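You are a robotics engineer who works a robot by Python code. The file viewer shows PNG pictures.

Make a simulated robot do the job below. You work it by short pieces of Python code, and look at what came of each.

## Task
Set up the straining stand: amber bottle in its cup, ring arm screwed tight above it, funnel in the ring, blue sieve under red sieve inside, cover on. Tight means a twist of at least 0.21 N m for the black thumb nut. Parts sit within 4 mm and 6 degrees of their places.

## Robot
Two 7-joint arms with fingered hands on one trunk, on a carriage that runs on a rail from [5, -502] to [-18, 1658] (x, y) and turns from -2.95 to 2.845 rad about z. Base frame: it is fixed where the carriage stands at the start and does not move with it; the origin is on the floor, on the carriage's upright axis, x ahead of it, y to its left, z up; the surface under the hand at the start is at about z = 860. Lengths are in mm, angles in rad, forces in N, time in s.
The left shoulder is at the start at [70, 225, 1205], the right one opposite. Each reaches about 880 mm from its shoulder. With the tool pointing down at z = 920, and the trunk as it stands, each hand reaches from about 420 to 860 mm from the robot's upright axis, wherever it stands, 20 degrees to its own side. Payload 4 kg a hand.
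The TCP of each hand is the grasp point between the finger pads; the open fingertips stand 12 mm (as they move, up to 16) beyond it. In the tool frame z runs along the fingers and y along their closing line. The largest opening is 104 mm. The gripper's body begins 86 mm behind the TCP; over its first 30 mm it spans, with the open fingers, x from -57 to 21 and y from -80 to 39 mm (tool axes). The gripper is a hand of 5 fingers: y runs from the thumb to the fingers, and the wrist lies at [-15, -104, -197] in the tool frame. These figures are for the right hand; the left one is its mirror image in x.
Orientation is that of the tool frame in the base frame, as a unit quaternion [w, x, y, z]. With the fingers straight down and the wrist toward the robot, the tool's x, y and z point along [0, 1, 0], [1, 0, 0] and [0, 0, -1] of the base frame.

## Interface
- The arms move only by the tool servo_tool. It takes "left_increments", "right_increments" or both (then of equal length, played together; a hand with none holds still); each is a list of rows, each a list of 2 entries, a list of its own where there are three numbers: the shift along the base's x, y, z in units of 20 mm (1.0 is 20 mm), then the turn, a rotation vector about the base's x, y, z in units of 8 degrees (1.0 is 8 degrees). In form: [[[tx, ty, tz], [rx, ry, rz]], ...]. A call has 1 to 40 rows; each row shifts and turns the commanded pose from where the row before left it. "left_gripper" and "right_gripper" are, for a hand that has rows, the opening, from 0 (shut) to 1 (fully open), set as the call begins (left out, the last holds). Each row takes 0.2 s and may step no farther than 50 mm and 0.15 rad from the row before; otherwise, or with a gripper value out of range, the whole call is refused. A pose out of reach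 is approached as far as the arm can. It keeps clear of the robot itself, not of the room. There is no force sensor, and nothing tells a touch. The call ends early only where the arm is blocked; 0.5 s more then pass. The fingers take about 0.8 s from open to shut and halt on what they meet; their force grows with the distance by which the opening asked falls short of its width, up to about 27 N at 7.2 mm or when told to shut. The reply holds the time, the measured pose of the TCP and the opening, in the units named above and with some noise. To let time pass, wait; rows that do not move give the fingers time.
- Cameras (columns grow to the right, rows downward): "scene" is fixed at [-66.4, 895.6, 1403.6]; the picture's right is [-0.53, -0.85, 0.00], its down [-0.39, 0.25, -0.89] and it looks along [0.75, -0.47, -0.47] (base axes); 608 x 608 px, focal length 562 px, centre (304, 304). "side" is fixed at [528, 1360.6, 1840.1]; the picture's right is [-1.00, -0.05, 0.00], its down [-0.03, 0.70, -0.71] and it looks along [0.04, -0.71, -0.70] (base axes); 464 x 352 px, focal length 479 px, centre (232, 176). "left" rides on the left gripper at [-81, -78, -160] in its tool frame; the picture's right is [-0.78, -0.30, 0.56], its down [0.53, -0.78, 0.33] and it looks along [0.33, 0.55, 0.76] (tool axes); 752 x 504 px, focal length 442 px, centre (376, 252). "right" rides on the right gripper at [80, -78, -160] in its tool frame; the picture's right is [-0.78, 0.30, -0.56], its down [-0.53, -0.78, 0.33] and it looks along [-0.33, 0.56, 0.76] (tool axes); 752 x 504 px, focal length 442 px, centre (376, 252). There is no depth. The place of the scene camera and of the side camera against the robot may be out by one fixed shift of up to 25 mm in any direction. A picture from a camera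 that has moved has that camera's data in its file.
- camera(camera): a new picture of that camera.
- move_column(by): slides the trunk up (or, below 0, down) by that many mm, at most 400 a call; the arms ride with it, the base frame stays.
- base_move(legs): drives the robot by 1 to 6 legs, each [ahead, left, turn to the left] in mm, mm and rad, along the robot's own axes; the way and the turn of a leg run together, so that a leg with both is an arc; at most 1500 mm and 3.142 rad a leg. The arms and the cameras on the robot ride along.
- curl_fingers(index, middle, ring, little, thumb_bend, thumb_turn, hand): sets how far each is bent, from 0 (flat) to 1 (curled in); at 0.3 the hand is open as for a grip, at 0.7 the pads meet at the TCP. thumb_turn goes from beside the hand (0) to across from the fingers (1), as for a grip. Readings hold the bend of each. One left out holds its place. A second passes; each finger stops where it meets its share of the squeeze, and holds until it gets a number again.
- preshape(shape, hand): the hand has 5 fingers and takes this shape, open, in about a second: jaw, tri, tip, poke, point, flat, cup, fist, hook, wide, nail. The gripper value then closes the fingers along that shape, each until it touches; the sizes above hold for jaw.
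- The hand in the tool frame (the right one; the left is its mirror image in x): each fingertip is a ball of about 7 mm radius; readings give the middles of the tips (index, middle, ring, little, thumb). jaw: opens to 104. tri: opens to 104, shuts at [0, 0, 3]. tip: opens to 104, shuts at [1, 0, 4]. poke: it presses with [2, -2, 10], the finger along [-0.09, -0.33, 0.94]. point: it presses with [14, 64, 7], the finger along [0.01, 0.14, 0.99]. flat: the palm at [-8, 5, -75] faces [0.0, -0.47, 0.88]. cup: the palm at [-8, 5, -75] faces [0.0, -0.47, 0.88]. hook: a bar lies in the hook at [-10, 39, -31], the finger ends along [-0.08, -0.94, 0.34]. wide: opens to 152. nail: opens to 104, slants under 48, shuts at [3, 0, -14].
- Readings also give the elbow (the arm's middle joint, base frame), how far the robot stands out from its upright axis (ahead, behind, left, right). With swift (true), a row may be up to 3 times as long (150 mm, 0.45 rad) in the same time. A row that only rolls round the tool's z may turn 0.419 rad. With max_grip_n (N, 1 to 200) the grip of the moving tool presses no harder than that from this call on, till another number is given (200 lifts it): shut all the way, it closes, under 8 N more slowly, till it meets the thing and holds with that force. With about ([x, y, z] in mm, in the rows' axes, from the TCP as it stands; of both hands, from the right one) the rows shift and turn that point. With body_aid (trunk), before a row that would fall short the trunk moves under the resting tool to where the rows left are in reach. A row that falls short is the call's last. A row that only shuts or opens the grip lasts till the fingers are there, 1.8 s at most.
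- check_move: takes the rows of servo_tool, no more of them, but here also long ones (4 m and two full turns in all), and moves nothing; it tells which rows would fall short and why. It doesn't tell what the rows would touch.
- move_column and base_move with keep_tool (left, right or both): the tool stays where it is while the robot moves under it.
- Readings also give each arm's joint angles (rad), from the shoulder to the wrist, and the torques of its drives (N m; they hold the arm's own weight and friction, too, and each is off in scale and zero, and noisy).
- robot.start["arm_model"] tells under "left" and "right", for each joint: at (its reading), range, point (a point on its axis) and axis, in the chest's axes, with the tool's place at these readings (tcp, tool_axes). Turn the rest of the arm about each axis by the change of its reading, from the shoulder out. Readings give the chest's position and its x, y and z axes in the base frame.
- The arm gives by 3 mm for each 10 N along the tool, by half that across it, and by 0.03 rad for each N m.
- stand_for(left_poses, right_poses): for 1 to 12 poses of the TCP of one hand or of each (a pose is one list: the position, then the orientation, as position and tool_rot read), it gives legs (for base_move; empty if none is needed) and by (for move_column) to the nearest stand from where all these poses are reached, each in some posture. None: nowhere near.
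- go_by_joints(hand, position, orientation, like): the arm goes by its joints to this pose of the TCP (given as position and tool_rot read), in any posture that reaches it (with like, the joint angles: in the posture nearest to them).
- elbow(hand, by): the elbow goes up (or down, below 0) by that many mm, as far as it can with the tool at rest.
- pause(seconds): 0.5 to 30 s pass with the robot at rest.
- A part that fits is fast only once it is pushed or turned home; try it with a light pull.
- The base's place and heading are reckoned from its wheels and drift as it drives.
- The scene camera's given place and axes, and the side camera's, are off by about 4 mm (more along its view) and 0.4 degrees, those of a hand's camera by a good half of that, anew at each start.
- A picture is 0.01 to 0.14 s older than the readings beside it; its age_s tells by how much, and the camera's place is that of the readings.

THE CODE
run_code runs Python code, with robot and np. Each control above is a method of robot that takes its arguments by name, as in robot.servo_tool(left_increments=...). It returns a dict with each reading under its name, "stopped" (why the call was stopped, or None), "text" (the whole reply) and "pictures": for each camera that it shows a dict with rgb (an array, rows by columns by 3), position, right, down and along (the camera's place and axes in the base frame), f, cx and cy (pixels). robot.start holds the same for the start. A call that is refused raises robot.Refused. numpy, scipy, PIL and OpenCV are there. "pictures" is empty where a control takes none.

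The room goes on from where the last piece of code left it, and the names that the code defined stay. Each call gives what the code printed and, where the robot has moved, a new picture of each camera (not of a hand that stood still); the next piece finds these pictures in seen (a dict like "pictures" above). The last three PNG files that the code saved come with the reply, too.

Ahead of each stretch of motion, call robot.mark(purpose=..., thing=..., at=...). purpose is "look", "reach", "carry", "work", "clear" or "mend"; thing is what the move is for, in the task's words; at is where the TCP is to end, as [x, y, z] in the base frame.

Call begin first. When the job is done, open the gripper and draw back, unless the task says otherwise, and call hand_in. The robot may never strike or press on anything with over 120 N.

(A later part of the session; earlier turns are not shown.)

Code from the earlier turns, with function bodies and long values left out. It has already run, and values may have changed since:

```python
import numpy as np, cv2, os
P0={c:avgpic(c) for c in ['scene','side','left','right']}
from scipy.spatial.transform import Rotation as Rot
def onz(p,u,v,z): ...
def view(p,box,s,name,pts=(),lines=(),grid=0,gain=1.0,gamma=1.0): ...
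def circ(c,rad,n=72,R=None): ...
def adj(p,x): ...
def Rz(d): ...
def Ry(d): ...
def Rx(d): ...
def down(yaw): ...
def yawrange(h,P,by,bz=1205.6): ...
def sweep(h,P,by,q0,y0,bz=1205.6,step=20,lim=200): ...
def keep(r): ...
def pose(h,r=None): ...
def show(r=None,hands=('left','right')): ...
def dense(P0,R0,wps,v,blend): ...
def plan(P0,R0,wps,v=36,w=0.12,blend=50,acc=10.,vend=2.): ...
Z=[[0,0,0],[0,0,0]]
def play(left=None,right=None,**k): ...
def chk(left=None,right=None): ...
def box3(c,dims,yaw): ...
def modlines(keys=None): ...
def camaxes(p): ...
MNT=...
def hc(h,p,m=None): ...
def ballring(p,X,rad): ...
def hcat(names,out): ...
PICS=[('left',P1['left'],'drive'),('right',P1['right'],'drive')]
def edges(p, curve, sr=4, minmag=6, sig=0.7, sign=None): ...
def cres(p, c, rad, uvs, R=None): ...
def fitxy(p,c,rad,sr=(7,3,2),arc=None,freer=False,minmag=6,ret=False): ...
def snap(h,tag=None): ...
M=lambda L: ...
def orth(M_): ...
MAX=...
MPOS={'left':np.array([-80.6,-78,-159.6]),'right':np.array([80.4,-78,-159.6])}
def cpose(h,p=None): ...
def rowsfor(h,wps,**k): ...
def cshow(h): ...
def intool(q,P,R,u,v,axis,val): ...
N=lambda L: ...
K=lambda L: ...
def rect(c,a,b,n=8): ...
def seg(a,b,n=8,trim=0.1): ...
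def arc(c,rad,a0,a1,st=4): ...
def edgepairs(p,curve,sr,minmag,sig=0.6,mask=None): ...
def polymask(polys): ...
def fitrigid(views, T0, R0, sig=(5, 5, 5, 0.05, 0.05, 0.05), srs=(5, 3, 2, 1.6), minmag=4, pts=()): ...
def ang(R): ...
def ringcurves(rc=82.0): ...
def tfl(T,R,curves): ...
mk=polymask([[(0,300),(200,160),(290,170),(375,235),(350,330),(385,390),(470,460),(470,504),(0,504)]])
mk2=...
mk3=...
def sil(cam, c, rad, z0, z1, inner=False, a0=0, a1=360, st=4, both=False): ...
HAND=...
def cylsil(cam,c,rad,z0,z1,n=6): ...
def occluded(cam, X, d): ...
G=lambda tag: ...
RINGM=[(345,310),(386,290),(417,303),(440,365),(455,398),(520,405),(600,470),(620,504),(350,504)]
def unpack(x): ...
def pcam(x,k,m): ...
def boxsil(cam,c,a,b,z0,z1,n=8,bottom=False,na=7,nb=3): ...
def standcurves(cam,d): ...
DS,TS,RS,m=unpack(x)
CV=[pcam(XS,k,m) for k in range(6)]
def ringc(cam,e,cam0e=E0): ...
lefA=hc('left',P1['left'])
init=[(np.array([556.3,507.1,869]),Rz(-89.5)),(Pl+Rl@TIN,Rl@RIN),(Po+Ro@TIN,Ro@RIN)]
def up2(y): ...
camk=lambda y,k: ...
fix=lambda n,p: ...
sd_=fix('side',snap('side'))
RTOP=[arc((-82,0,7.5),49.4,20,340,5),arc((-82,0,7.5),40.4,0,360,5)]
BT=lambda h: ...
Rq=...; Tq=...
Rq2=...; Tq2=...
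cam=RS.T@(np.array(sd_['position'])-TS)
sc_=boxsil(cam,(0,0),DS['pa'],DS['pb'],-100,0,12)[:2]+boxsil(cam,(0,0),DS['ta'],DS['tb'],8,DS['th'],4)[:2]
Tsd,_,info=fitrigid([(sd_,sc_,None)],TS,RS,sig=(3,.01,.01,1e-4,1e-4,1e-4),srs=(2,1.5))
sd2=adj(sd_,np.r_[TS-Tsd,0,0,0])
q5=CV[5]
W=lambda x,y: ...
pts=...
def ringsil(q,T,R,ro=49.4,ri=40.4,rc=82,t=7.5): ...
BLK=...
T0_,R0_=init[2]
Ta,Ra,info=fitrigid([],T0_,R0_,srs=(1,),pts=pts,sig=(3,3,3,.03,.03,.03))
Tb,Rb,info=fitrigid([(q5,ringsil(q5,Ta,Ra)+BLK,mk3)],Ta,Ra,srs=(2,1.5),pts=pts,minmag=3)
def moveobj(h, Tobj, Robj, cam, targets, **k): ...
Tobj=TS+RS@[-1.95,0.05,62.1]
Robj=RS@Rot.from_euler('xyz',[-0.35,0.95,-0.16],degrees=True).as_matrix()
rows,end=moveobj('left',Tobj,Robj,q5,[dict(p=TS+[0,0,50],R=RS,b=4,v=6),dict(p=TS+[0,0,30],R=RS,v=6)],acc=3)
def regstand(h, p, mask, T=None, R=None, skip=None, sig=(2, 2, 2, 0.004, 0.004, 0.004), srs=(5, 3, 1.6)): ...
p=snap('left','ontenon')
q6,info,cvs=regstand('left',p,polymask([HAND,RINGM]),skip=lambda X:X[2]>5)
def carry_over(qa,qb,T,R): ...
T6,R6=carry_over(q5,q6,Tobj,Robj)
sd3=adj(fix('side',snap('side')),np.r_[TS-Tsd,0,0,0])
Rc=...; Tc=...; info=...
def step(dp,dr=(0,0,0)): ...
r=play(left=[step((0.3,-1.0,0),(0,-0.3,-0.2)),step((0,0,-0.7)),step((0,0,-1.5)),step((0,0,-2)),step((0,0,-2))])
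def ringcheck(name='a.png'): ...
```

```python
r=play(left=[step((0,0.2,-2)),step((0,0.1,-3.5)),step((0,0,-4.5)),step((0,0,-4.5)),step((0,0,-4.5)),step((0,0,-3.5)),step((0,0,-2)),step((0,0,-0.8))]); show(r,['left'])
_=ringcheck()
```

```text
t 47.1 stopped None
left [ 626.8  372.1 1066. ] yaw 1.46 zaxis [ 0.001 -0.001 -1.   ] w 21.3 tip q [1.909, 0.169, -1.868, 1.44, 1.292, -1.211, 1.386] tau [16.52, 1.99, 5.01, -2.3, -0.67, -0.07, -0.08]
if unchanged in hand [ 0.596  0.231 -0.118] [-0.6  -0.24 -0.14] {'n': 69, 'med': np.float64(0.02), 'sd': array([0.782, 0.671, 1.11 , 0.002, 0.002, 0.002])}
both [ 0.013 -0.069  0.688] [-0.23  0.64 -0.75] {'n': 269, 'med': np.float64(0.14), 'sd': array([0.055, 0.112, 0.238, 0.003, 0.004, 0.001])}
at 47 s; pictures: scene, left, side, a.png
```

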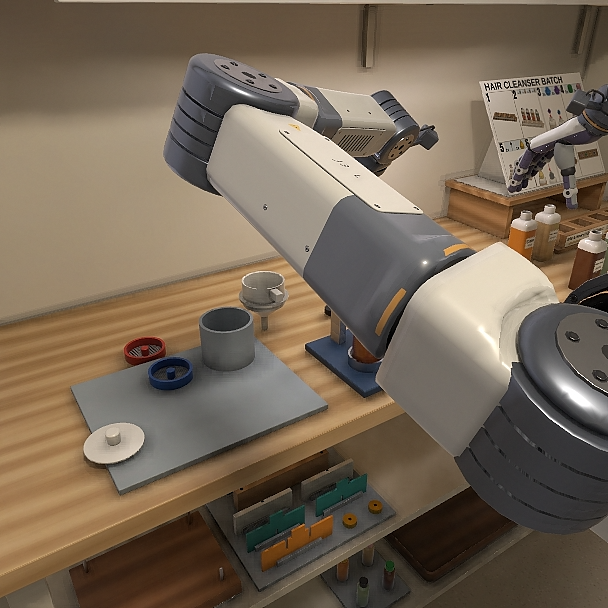

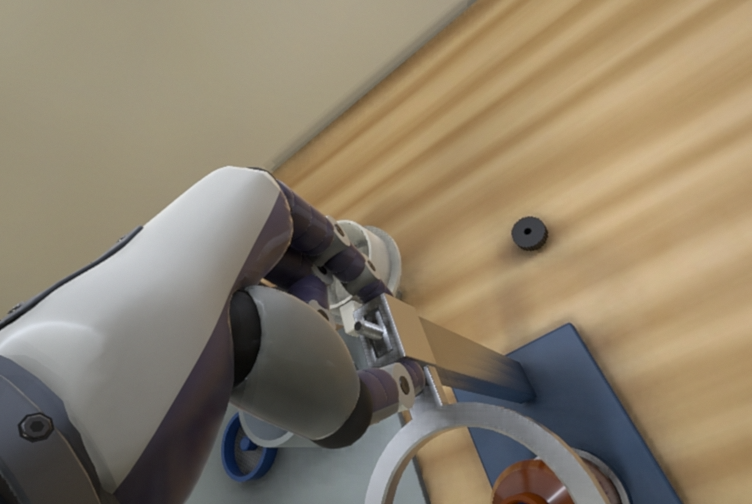

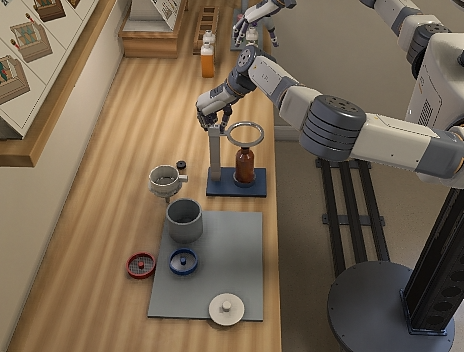

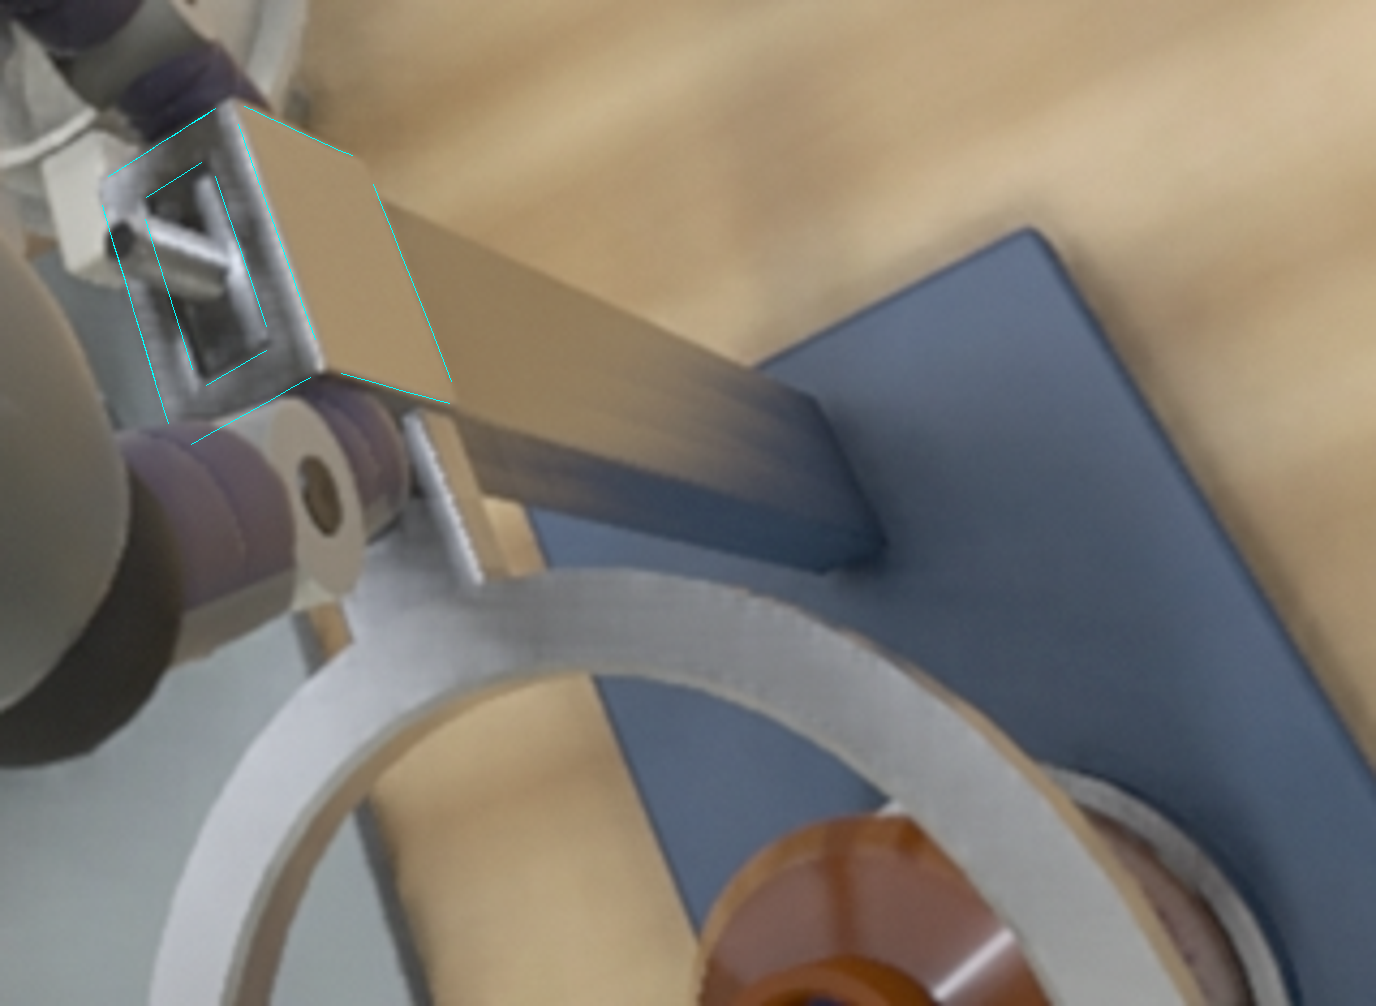

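```python
def clear_right(P,R):
    # rough distances of camera body, bracket, wrist from post and ring
    pts={'cam':([84,-85,-170],20),'br':([45,-87,-170],9),'wrist':([-15,-104,-197],50),'flange':([-15,-75,-155],42)}
    out={}
    for k,(x_,rad) in pts.items():
        X=RS.T@(P+R@np.array(x_,float)-TS)
        dp=np.linalg.norm(np.maximum(np.abs(X-[0,0,-63])-[15,9,106],0)); dr=np.hypot(max(np.hypot(X[0]+82,X[1])-50,0),max(abs(X[2]-3)-4,0))
        out[k]=round(min(dp,dr)-rad)
    return out
NUT=np.array([734.4,308.8,875.]); Pr,Rr=cpose('right')
for yaw,roll in[(20,15),(25,12),(30,10),(40,0),(35,5),(45,0)]:
    Rn=down(yaw)@Ry(roll)
    rows=plan(Pr,Rr,[dict(p=[700,235,1020],R=Rn),dict(p=NUT+[0,0,45],R=Rn,b=15),dict(p=NUT,R=Rn)])
    print(yaw,roll,clear_right(NUT,Rn),clear_right(NUT+[0,0,45],Rn)); c=robot.check_move(right_increments=rows); print('   ',c['text'][:420].split('right fingertips')[0])
```

```text
20 15 {'cam': 28, 'br': 76, 'wrist': 97, 'flange': 96} {'cam': 32, 'br': 77, 'wrist': 104, 'flange': 96}
    every row is in reach

25 12 {'cam': 27, 'br': 75, 'wrist': 98, 'flange': 94} {'cam': 31, 'br': 75, 'wrist': 102, 'flange': 94}
    right hand would fall short: row 14, 15 (row 14: joint 7 at its end (1 is at the shoulder); short by 10.0 mm and 0.0 rad; another posture of the arm reaches the last pose; with body_aid the robot looks for a place from which the rows are in reach)

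30 10 {'cam': 30, 'br': 76, 'wrist': 101, 'flange': 95} {'cam': 33, 'br': 77, 'wrist': 103, 'flange': 95}
    right hand would fall short: row 10, 11, 16 (row 10: joint 7 at its end (1 is at the shoulder); short by 13.0 mm and 0.035 rad; another posture of the arm reaches the last pose; with body_aid the robot looks for a place from which the rows are in reach)

40 0 {'cam': 19, 'br': 66, 'wrist': 84, 'flange': 81} {'cam': 24, 'br': 66, 'wrist': 88, 'flange': 81}
    right hand would fall short: row 9, 10, 11 (row 9: joint 7 at its end (1 is at the shoulder); short by 22.0 mm and 0.052 rad; another posture of the arm reaches the last pose; with body_aid the robot looks for a place from which the rows are in reach)

35 5 {'cam': 26, 'br': 70, 'wrist': 92, 'flange': 88} {'cam': 27, 'br': 71, 'wrist': 96, 'flange': 88}
    right hand would fall short: row 10, 11 (row 10: joint 7 at its end (1 is at the shoulder); short by 35.0 mm and 0.087 rad; another posture of the arm reaches the last pose; with body_aid the robot looks for a place from which the rows are in reach)

45 0 {'cam': 25, 'br': 74, 'wrist': 92, 'flange': 87} {'cam': 34, 'br': 75, 'wrist': 95, 'flange': 87}
    right hand would fall short: row 8, 9, 10, 11 (row 8: joint 7 at its end (1 is at the shoulder); short by 13.0 mm and 0.035 rad; another posture of the arm reaches the last pose; with body_aid the robot looks for a place from which the rows are in reach)
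at 47 s; pictures: scene, side
```

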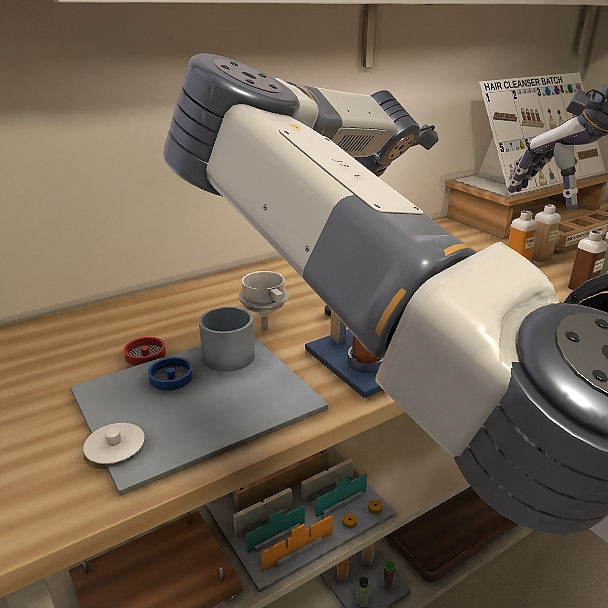

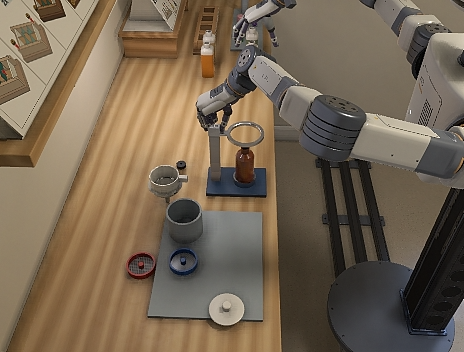

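```python
P,R=cpose('left')
robot.mark(purpose='clear',thing='ring arm',at=[680,650,1090])
r=play(left=[Z],left_gripper=0.45)
r=keep(robot.preshape(shape='tri',hand='right')); print(r['right_fingertips'],r['left_grip_width'])
RN=down(18)@Ry(15)
PN=np.array([734.2,309.3,871.5])-RN@[0,-0.5,3.7]
lrows=plan(P,R,[dict(p=P+[0,0,62],R=R,v=18,b=25),dict(p=[665,560,1135],R=down(-25),b=60),dict(p=[680,650,1090],R=down(-35))])
Pr,Rr=cpose('right')
rrows=plan(Pr,Rr,[dict(p=[705,240,1030],R=down(10)@Ry(13),b=70),dict(p=PN+[0,-3,80],R=RN,b=25),dict(p=PN+[0,0,42],R=RN,v=16)],v=32)
rrows=[Z]*3+rrows
c=chk(left=lrows,right=rrows)
if 'short' not in c['text']:
    robot.mark(purpose='reach',thing='black thumb nut',at=PN.tolist())
    r=play(left=lrows,right=rrows,right_gripper=0.5); show(r); cshow('right'); print(r['right_fingertips'])
    p=snap('right','prenut'); q=hc('right',p); P,R=cpose('right',p)
    view(q,(150,150,550,504),3.3,'a.png',lines=modlines(['nut']),pts=P+np.array(r['right_fingertips'])@R.T,gamma=0.7)
```

```text
[[8.2, 58.0, 3.2], [-9.2, 59.1, 3.7], [-24.9, -7.1, -52.2], [-37.3, -9.7, -56.7], [-0.6, -58.4, 1.2]] 45.6
21 rows: every row is in reach
left fingertips at the last pose, as now bent (base frame): [[705.0, 632.0, 1085.0], [681.0, 658.0, 1136.0], [688.0, 674.0, 1144.0], [692.0, 684.0, 1150.0], [654.0, 667.0, 1086.0]]
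right fingertips at the last pose, as now bent (base frame): [[788.0, 335.0, 915.0], [795.0, 319.0, 910.0], [741.0, 270.0, 960.0], [743.0, 257.0, 962.0], [680.0, 290.0, 914.0]]
t 54.2 stopped None
left [ 678.2  651.  1088.8] yaw -34.72 zaxis [ 0.007 -0.001 -1.   ] w 45.7 tip q [1.772, 0.794, -1.655, 1.299, 1.763, -1.019, -0.126] tau [17.5, -1.04, 7.19, -0.75, 0.12, 0.96, 0.01]
right [734.2 310.2 916.7] yaw 17.96 zaxis [-0.079  0.249 -0.965] w 50.7 tri q [1.299, 0.415, -1.347, 0.995, -1.768, 0.84, -2.836] tau [21.14, -0.34, 6.17, 2.09, 0.18, -0.92, 0.22]
right cam-derived [734.57 308.49 918.02] yaw 17.96 z [-0.079  0.245 -0.966]
[[8.3, 33.2, 3.8], [-8.0, 32.8, 3.5], [-25.4, -6.8, -55.5], [-36.8, -8.6, -61.7], [-0.4, -33.8, 2.6]]
at 54 s; pictures: scene, right, left, side, a.png
```

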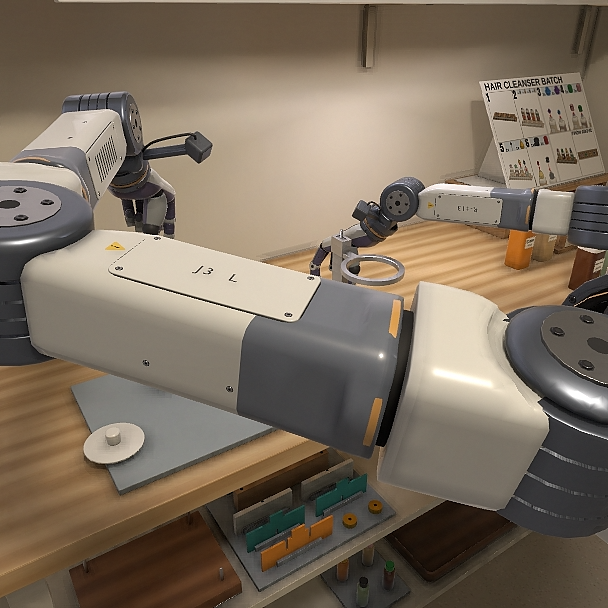

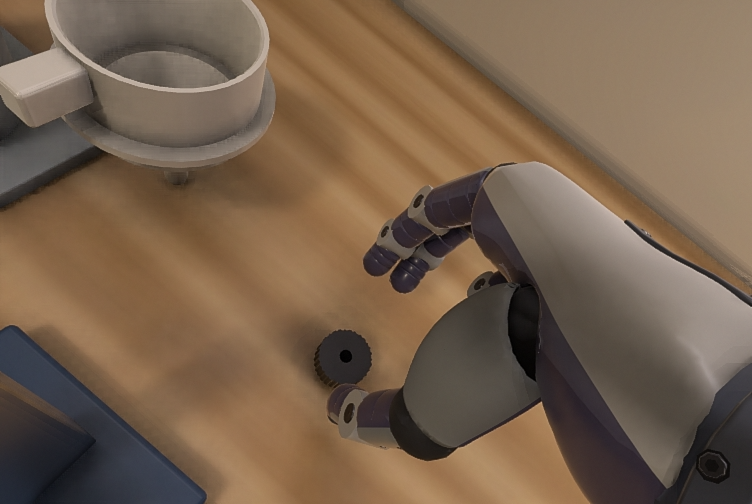

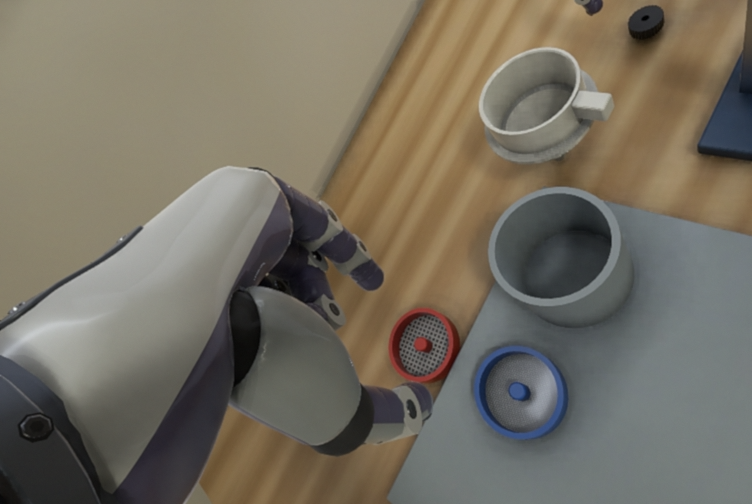

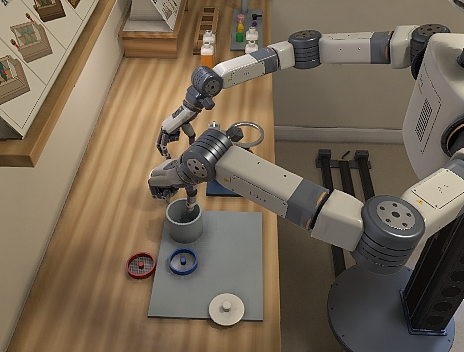

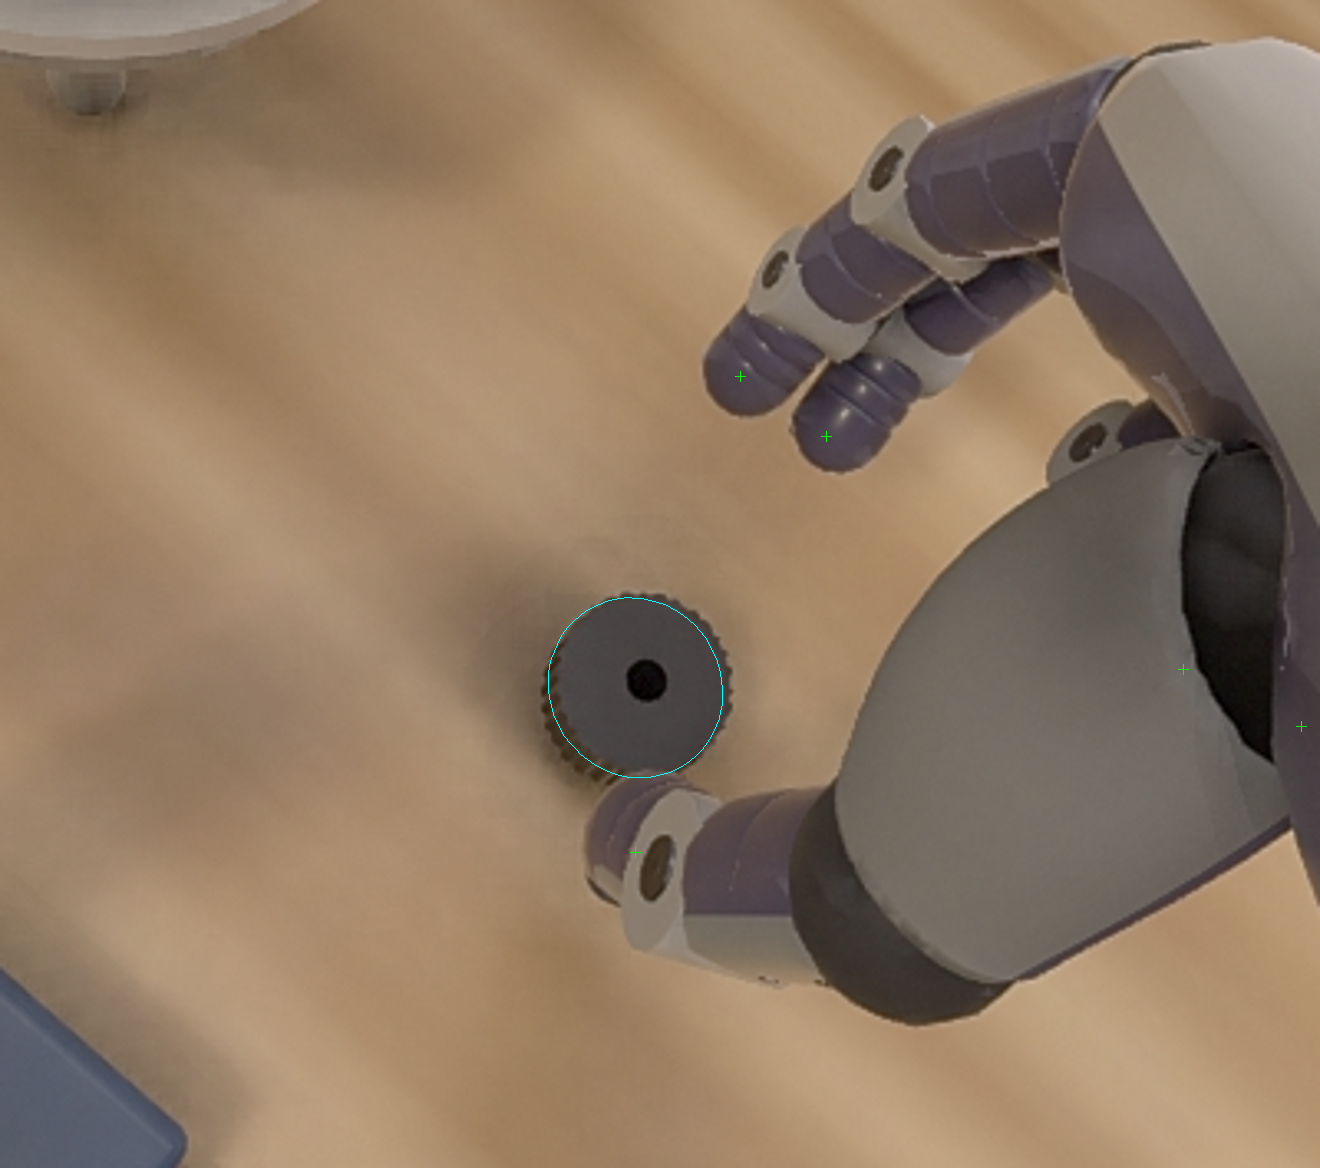

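```python
PICS.append(('left',seen['left'],'wait'))
MNT['right']=np.array([-2.4,1.3,-0.5,0,-0.002,-0.001])
q=hc('right',p); n=onz(q,150+647/3.3,150+680/3.3,875); print('nut',n)
print('nut by left cam',fitxy(hc('left',seen['left']),(734.4,308.8,875),14,sr=(3,2)))
PN=np.array([n[0],n[1],871.5])-RN@[0,-0.5,3.7]
rows=plan(P,R,[dict(p=PN+[0,0,18],R=RN,b=8),dict(p=PN,R=RN,v=6)],v=10,acc=4)
r=play(right=rows,right_gripper=0.42); show(r,['right']); cshow('right'); print(r['right_fingertips'])
p=snap('right','atnut'); q=hc('right',p); P,R=cpose('right',p)
view(q,(280,220,480,460),5,'a.png',lines=[circ((n[0],n[1],875),14)],pts=P+np.array(r['right_fingertips'])@R.T,gamma=0.6)
pl=hc('left',snap('left')); view(pl,(570,0,700,70),10,'b.png',gamma=0.7)
```

```text
nut [734.547 308.874 875.   ]
nut by left cam (array([734.55, 308.23,  14.  ]), 72, np.float64(0.16))
t 56.1 stopped None
right [736.9 307.6 875. ] yaw 18.04 zaxis [-0.078  0.248 -0.966] w 44.0 tri q [1.239, 0.386, -1.351, 0.922, -1.759, 0.773, -2.896] tau [19.6, -0.6, 5.08, 1.82, 0.19, -0.56, 0.18]
right cam-derived [736.64 306.85 875.53] yaw 17.99 z [-0.078  0.247 -0.966]
[[8.8, 28.7, 4.7], [-9.8, 28.8, 2.4], [-25.4, -6.8, -55.5], [-35.9, -7.6, -62.5], [0.0, -30.5, 2.9]]
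at 56 s; pictures: scene, right, side, a.png, b.png
```

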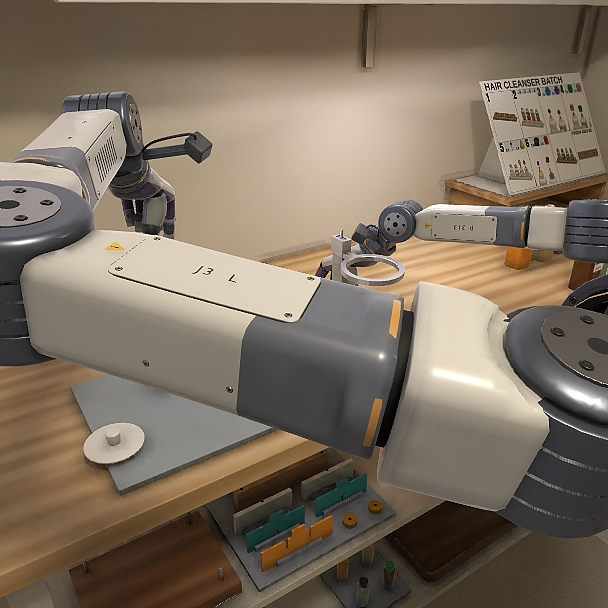

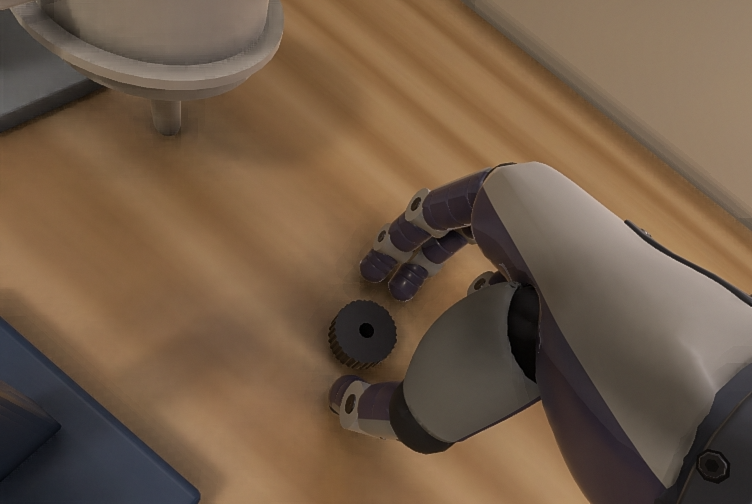

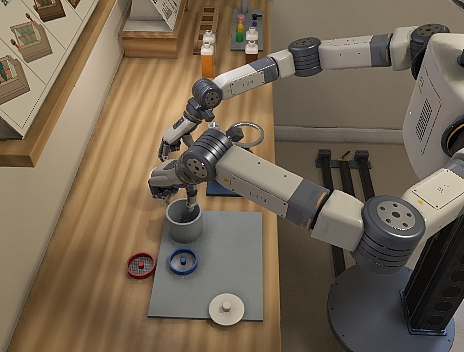

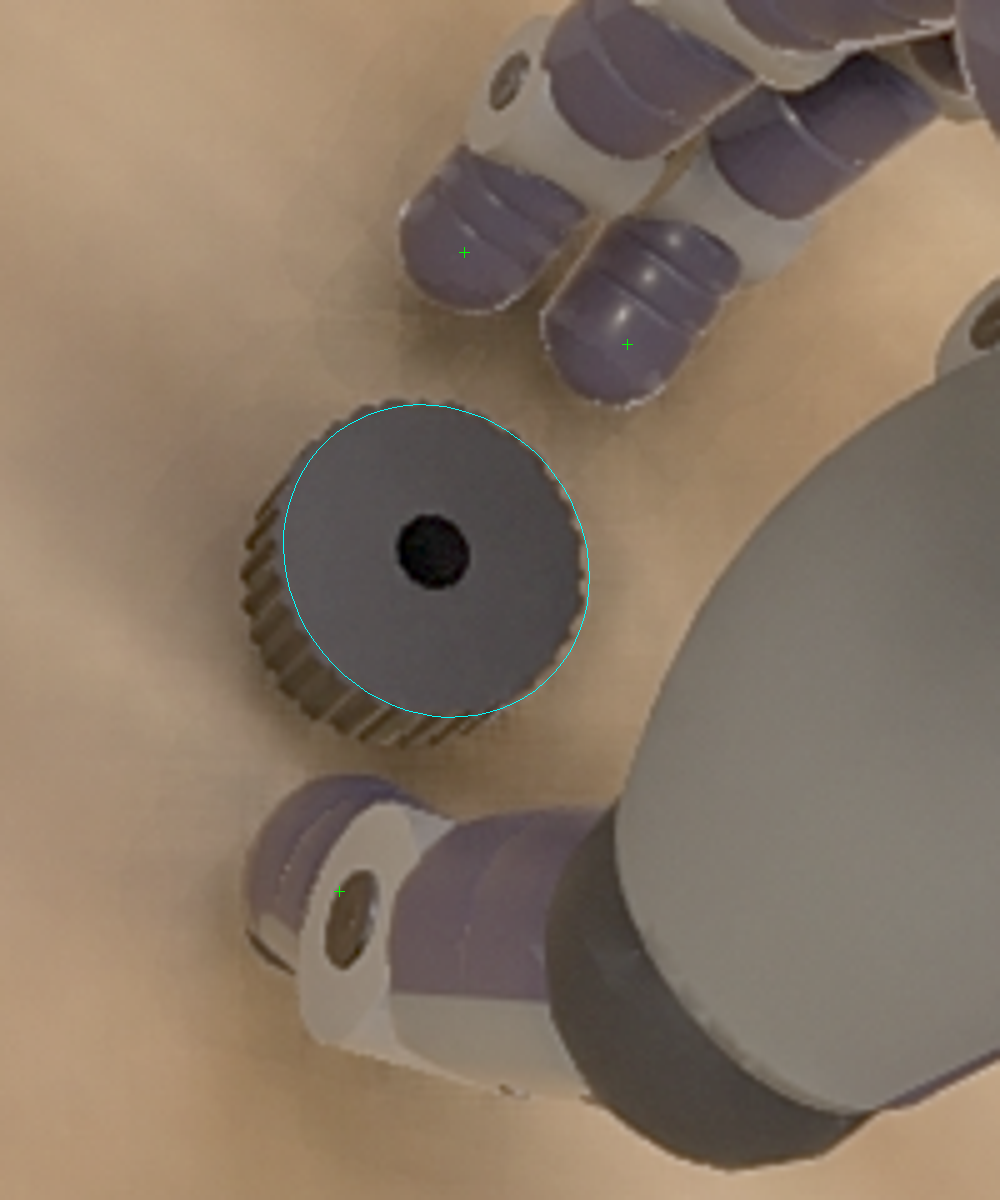

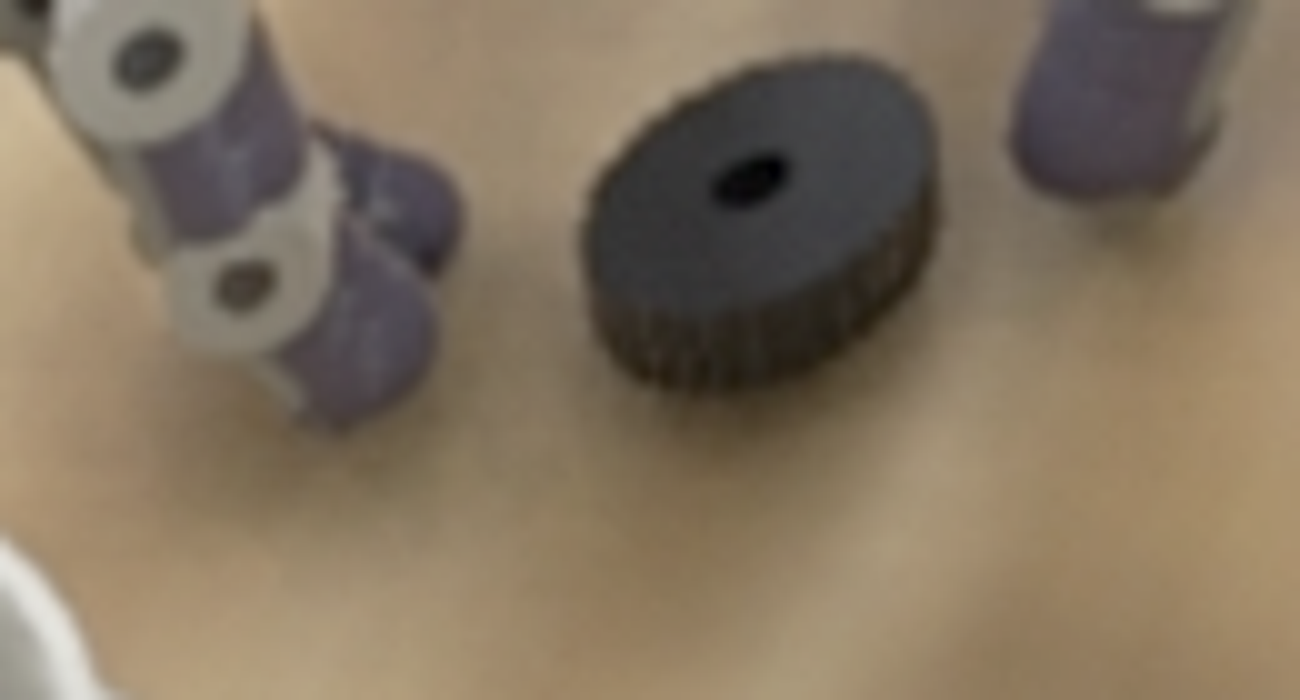

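```python
r=play(right=[Z],right_gripper=0.0,max_grip_n=15); show(r,['right']); print(r['right_fingertips'])
p=snap('right','gripnut'); q=hc('right',p); P,R=cpose('right',p)
view(q,(300,240,450,420),6,'a.png',lines=[circ((n[0],n[1],875),14)],pts=P+np.array(r['right_fingertips'])@R.T,gamma=0.6)
pl=hc('left',snap('left')); view(pl,(570,0,700,70),10,'b.png',gamma=0.7)
```

```text
t 57.6 stopped None
right [737.1 307.6 875. ] yaw 17.95 zaxis [-0.077  0.247 -0.966] w 21.8 tri q [1.239, 0.386, -1.351, 0.92, -1.759, 0.773, -2.897] tau [19.02, -0.53, 5.03, 2.37, 0.06, -0.53, 0.16]
[[8.4, 17.6, 4.3], [-7.2, 14.3, 4.3], [-25.4, -6.8, -55.5], [-35.9, -7.6, -62.5], [0.4, -20.9, 2.9]]
at 58 s; pictures: scene, right, side, a.png, b.png
```

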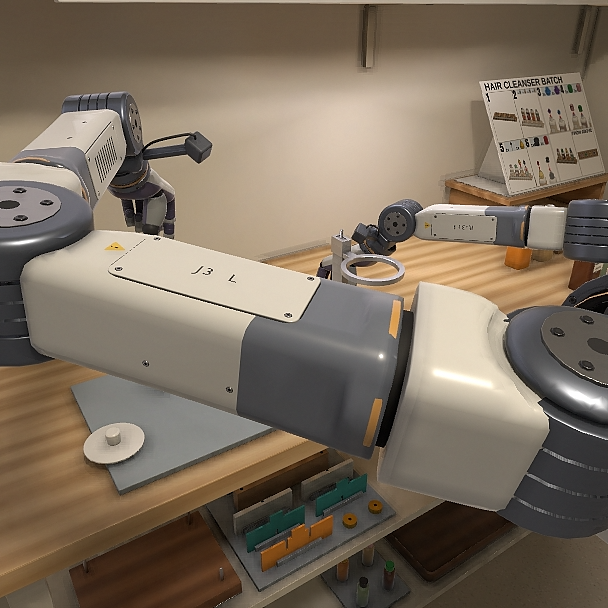

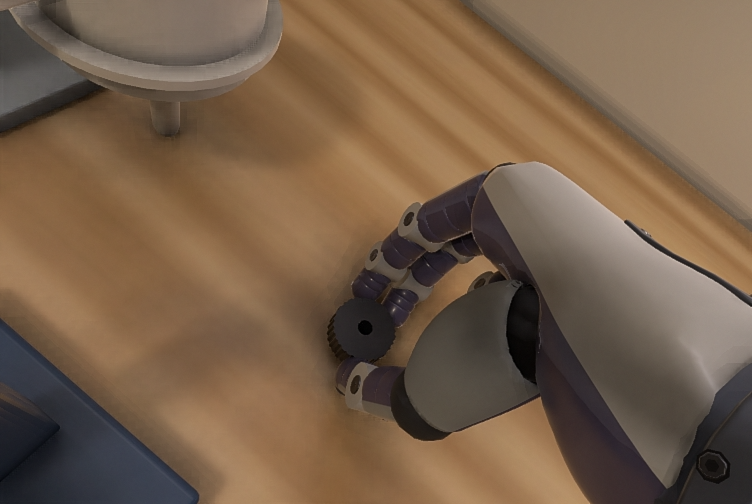

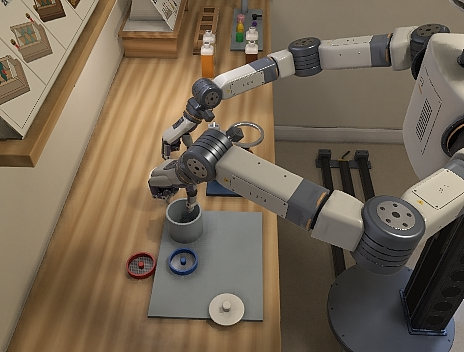

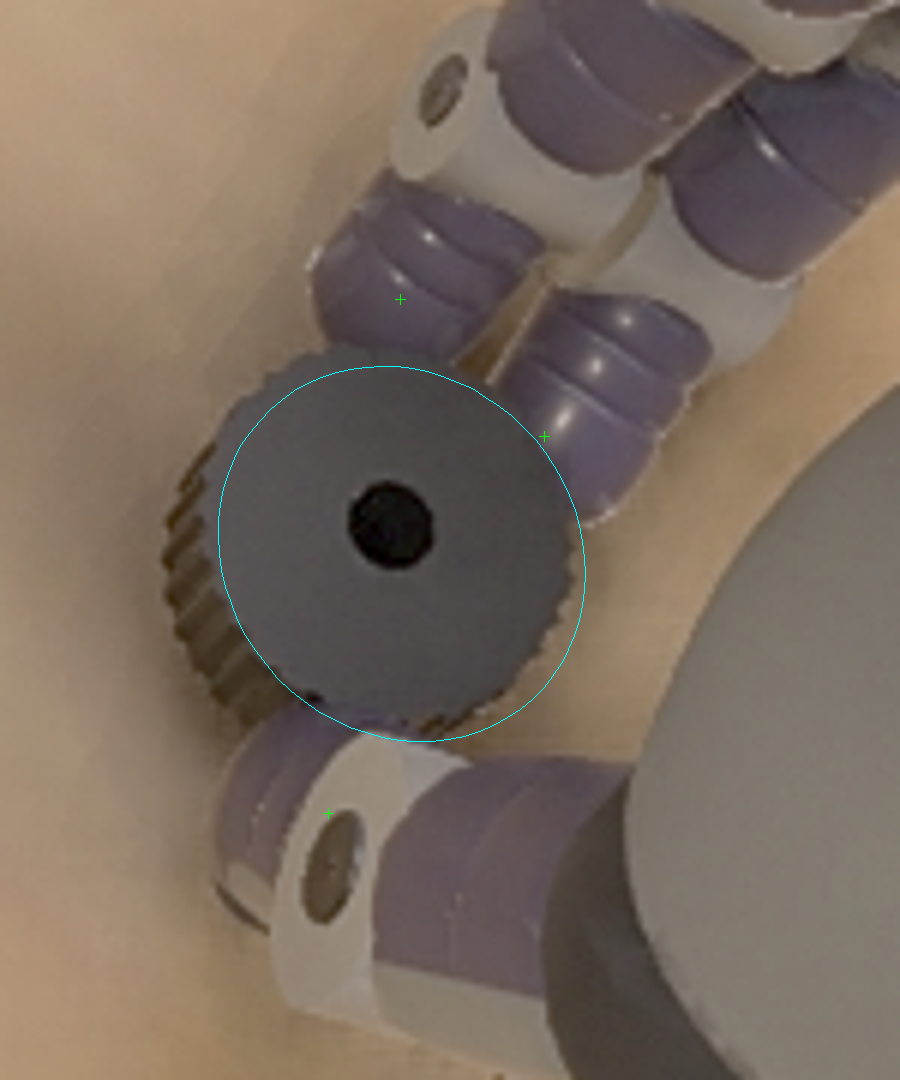

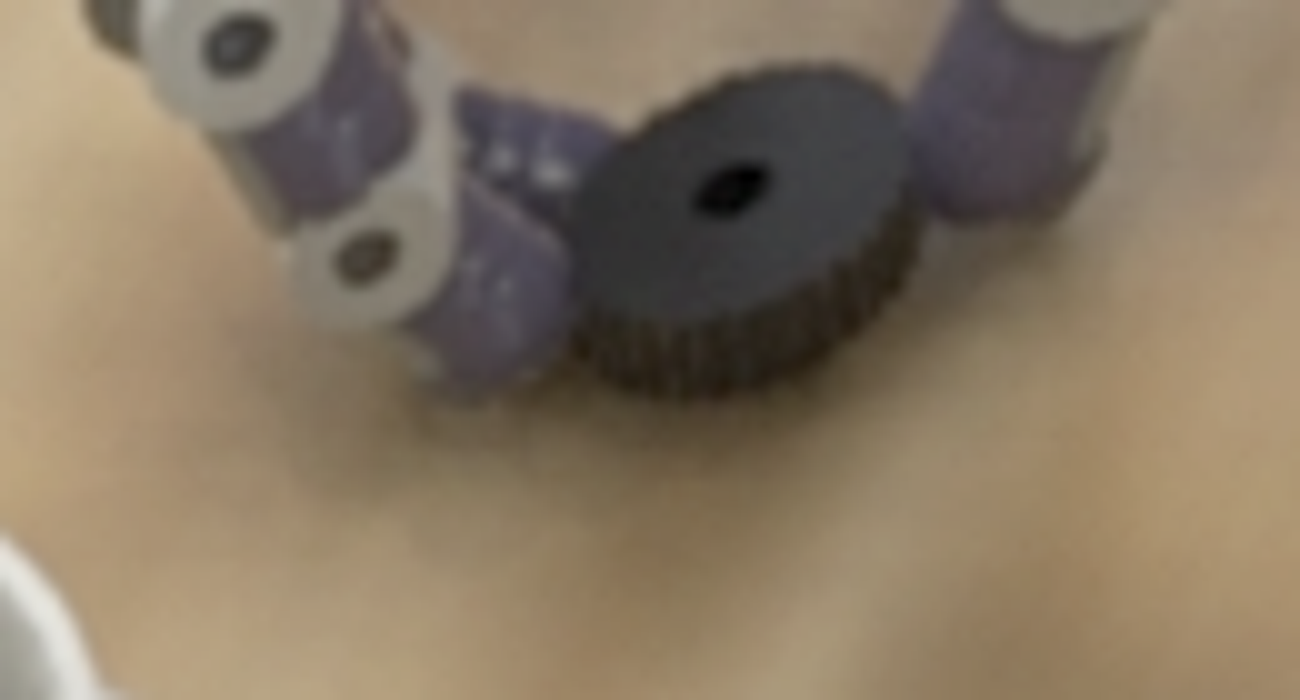

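```python
nt=onz(q,300+391/6,240+525/6,875); NIN=R.T@(nt-P); print('nut top in tool',NIN)
STUD=TS+[0,0,42.7]
def nutpose(yaw,ztop,roll=15,xy=None):
    Rt=down(yaw)@Ry(roll); c=np.r_[STUD[:2] if xy is None else xy,ztop]; return c-Rt@NIN,Rt
for y1 in(30,36,42):
    Pt,Rt=nutpose(y1,1113)
    rows=plan(P,R,[dict(p=P+[0,0,120],R=R,v=22,b=60),dict(p=[715,315,1135],R=down(20)@Ry(15),b=60),dict(p=Pt+[0,0,18],R=Rt,b=14),dict(p=Pt,R=Rt,v=8)],v=30,acc=7)
    c=robot.check_move(right_increments=rows); print(y1,len(rows),c['text'][:300].split('right fingertips')[0])
Pt,Rt=nutpose(30,1100)
base=plan(P,R,[dict(p=[715,315,1135],R=R),dict(p=Pt,R=Rt)],v=48,acc=30)
for y2 in(-70,-90,-110,-130):
    rows=base+[[[0,0,0],[0,0,-1.0]]]*int((30-y2)/8)
    c=robot.check_move(right_increments=rows); print(y2,len(base),len(rows),c['text'][:300].split('right fingertips')[0])
```

```text
nut top in tool [ 3.995 -0.355  1.597]
30 18 every row is in reach

36 18 every row is in reach

42 19 every row is in reach

-70 9 21 every row is in reach

-90 9 24 every row is in reach

-110 9 26 every row is in reach

-130 9 29 right hand would fall short: row 29 (row 29: the arm would meet the robot's body; short by 0.0 mm and 0.105 rad; the last pose is in reach with the trunk moved by 100.0 mm; with body_aid the robot looks for a place from which the rows are in reach)
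at 58 s; pictures: scene, side
```

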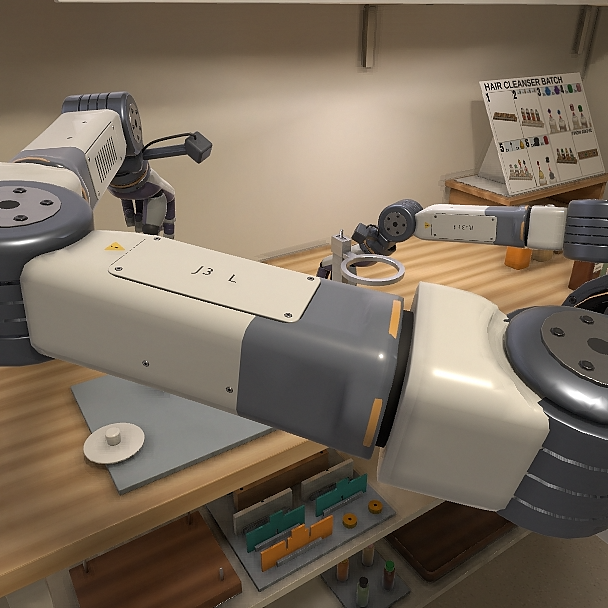

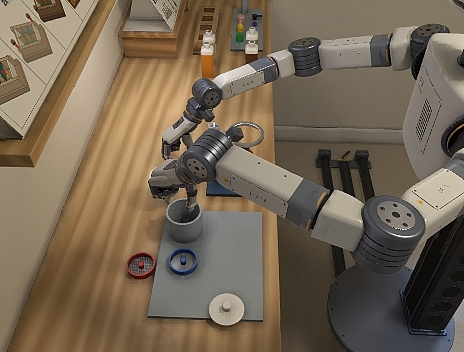

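```python
Pt,Rt=nutpose(38,1113)
rows=plan(P,R,[dict(p=P+[0,0,120],R=R,v=22,b=60),dict(p=[715,315,1135],R=down(20)@Ry(15),b=60),dict(p=Pt+[0,0,18],R=Rt,b=14),dict(p=Pt,R=Rt,v=8)],v=30,acc=7)
robot.mark(purpose='carry',thing='black thumb nut',at=(Pt-[0,0,20]).tolist())
r=play(right=rows); show(r,['right']); cshow('right'); print(r['right_fingertips'])
p=snap('right','overstud'); q=hc('right',p); P,R=cpose('right',p)
view(q,(180,240,460,504),4.5,'a.png',lines=[circ(P+R@NIN,14)]+tfl(TS,RS,box3((0,0,13.75),(30,18,27.5),0)+[circ((0,0,42.7),2.8)]+RTOP),gamma=0.6)
sce2=fix('scene',snap('scene'))
view(sce2,(315,195,415,295),11,'b.png',lines=[circ(P+R@NIN,14)]+tfl(TS,RS,box3((0,0,13.75),(30,18,27.5),0)+[circ((0,0,42.7),2.8)]+RTOP),gamma=0.7)
```

```text
t 61.6 stopped None
right [ 627.   368.4 1111.1] yaw 37.97 zaxis [-0.16   0.202 -0.966] w 20.1 tri q [1.545, 0.508, -1.237, 1.389, -1.569, 1.199, -2.85] tau [18.98, -0.38, 7.45, 1.0, 0.24, -0.93, 0.24]
right cam-derived [ 626.43  368.88 1112.38] yaw 38.00 z [-0.162  0.204 -0.965]
[[8.4, 17.6, 4.3], [-9.6, 13.4, 3.9], [-24.4, -3.7, -66.4], [-37.8, -5.8, -69.7], [0.4, -19.1, 2.1]]
at 62 s; pictures: scene, right, side, a.png, b.png
```

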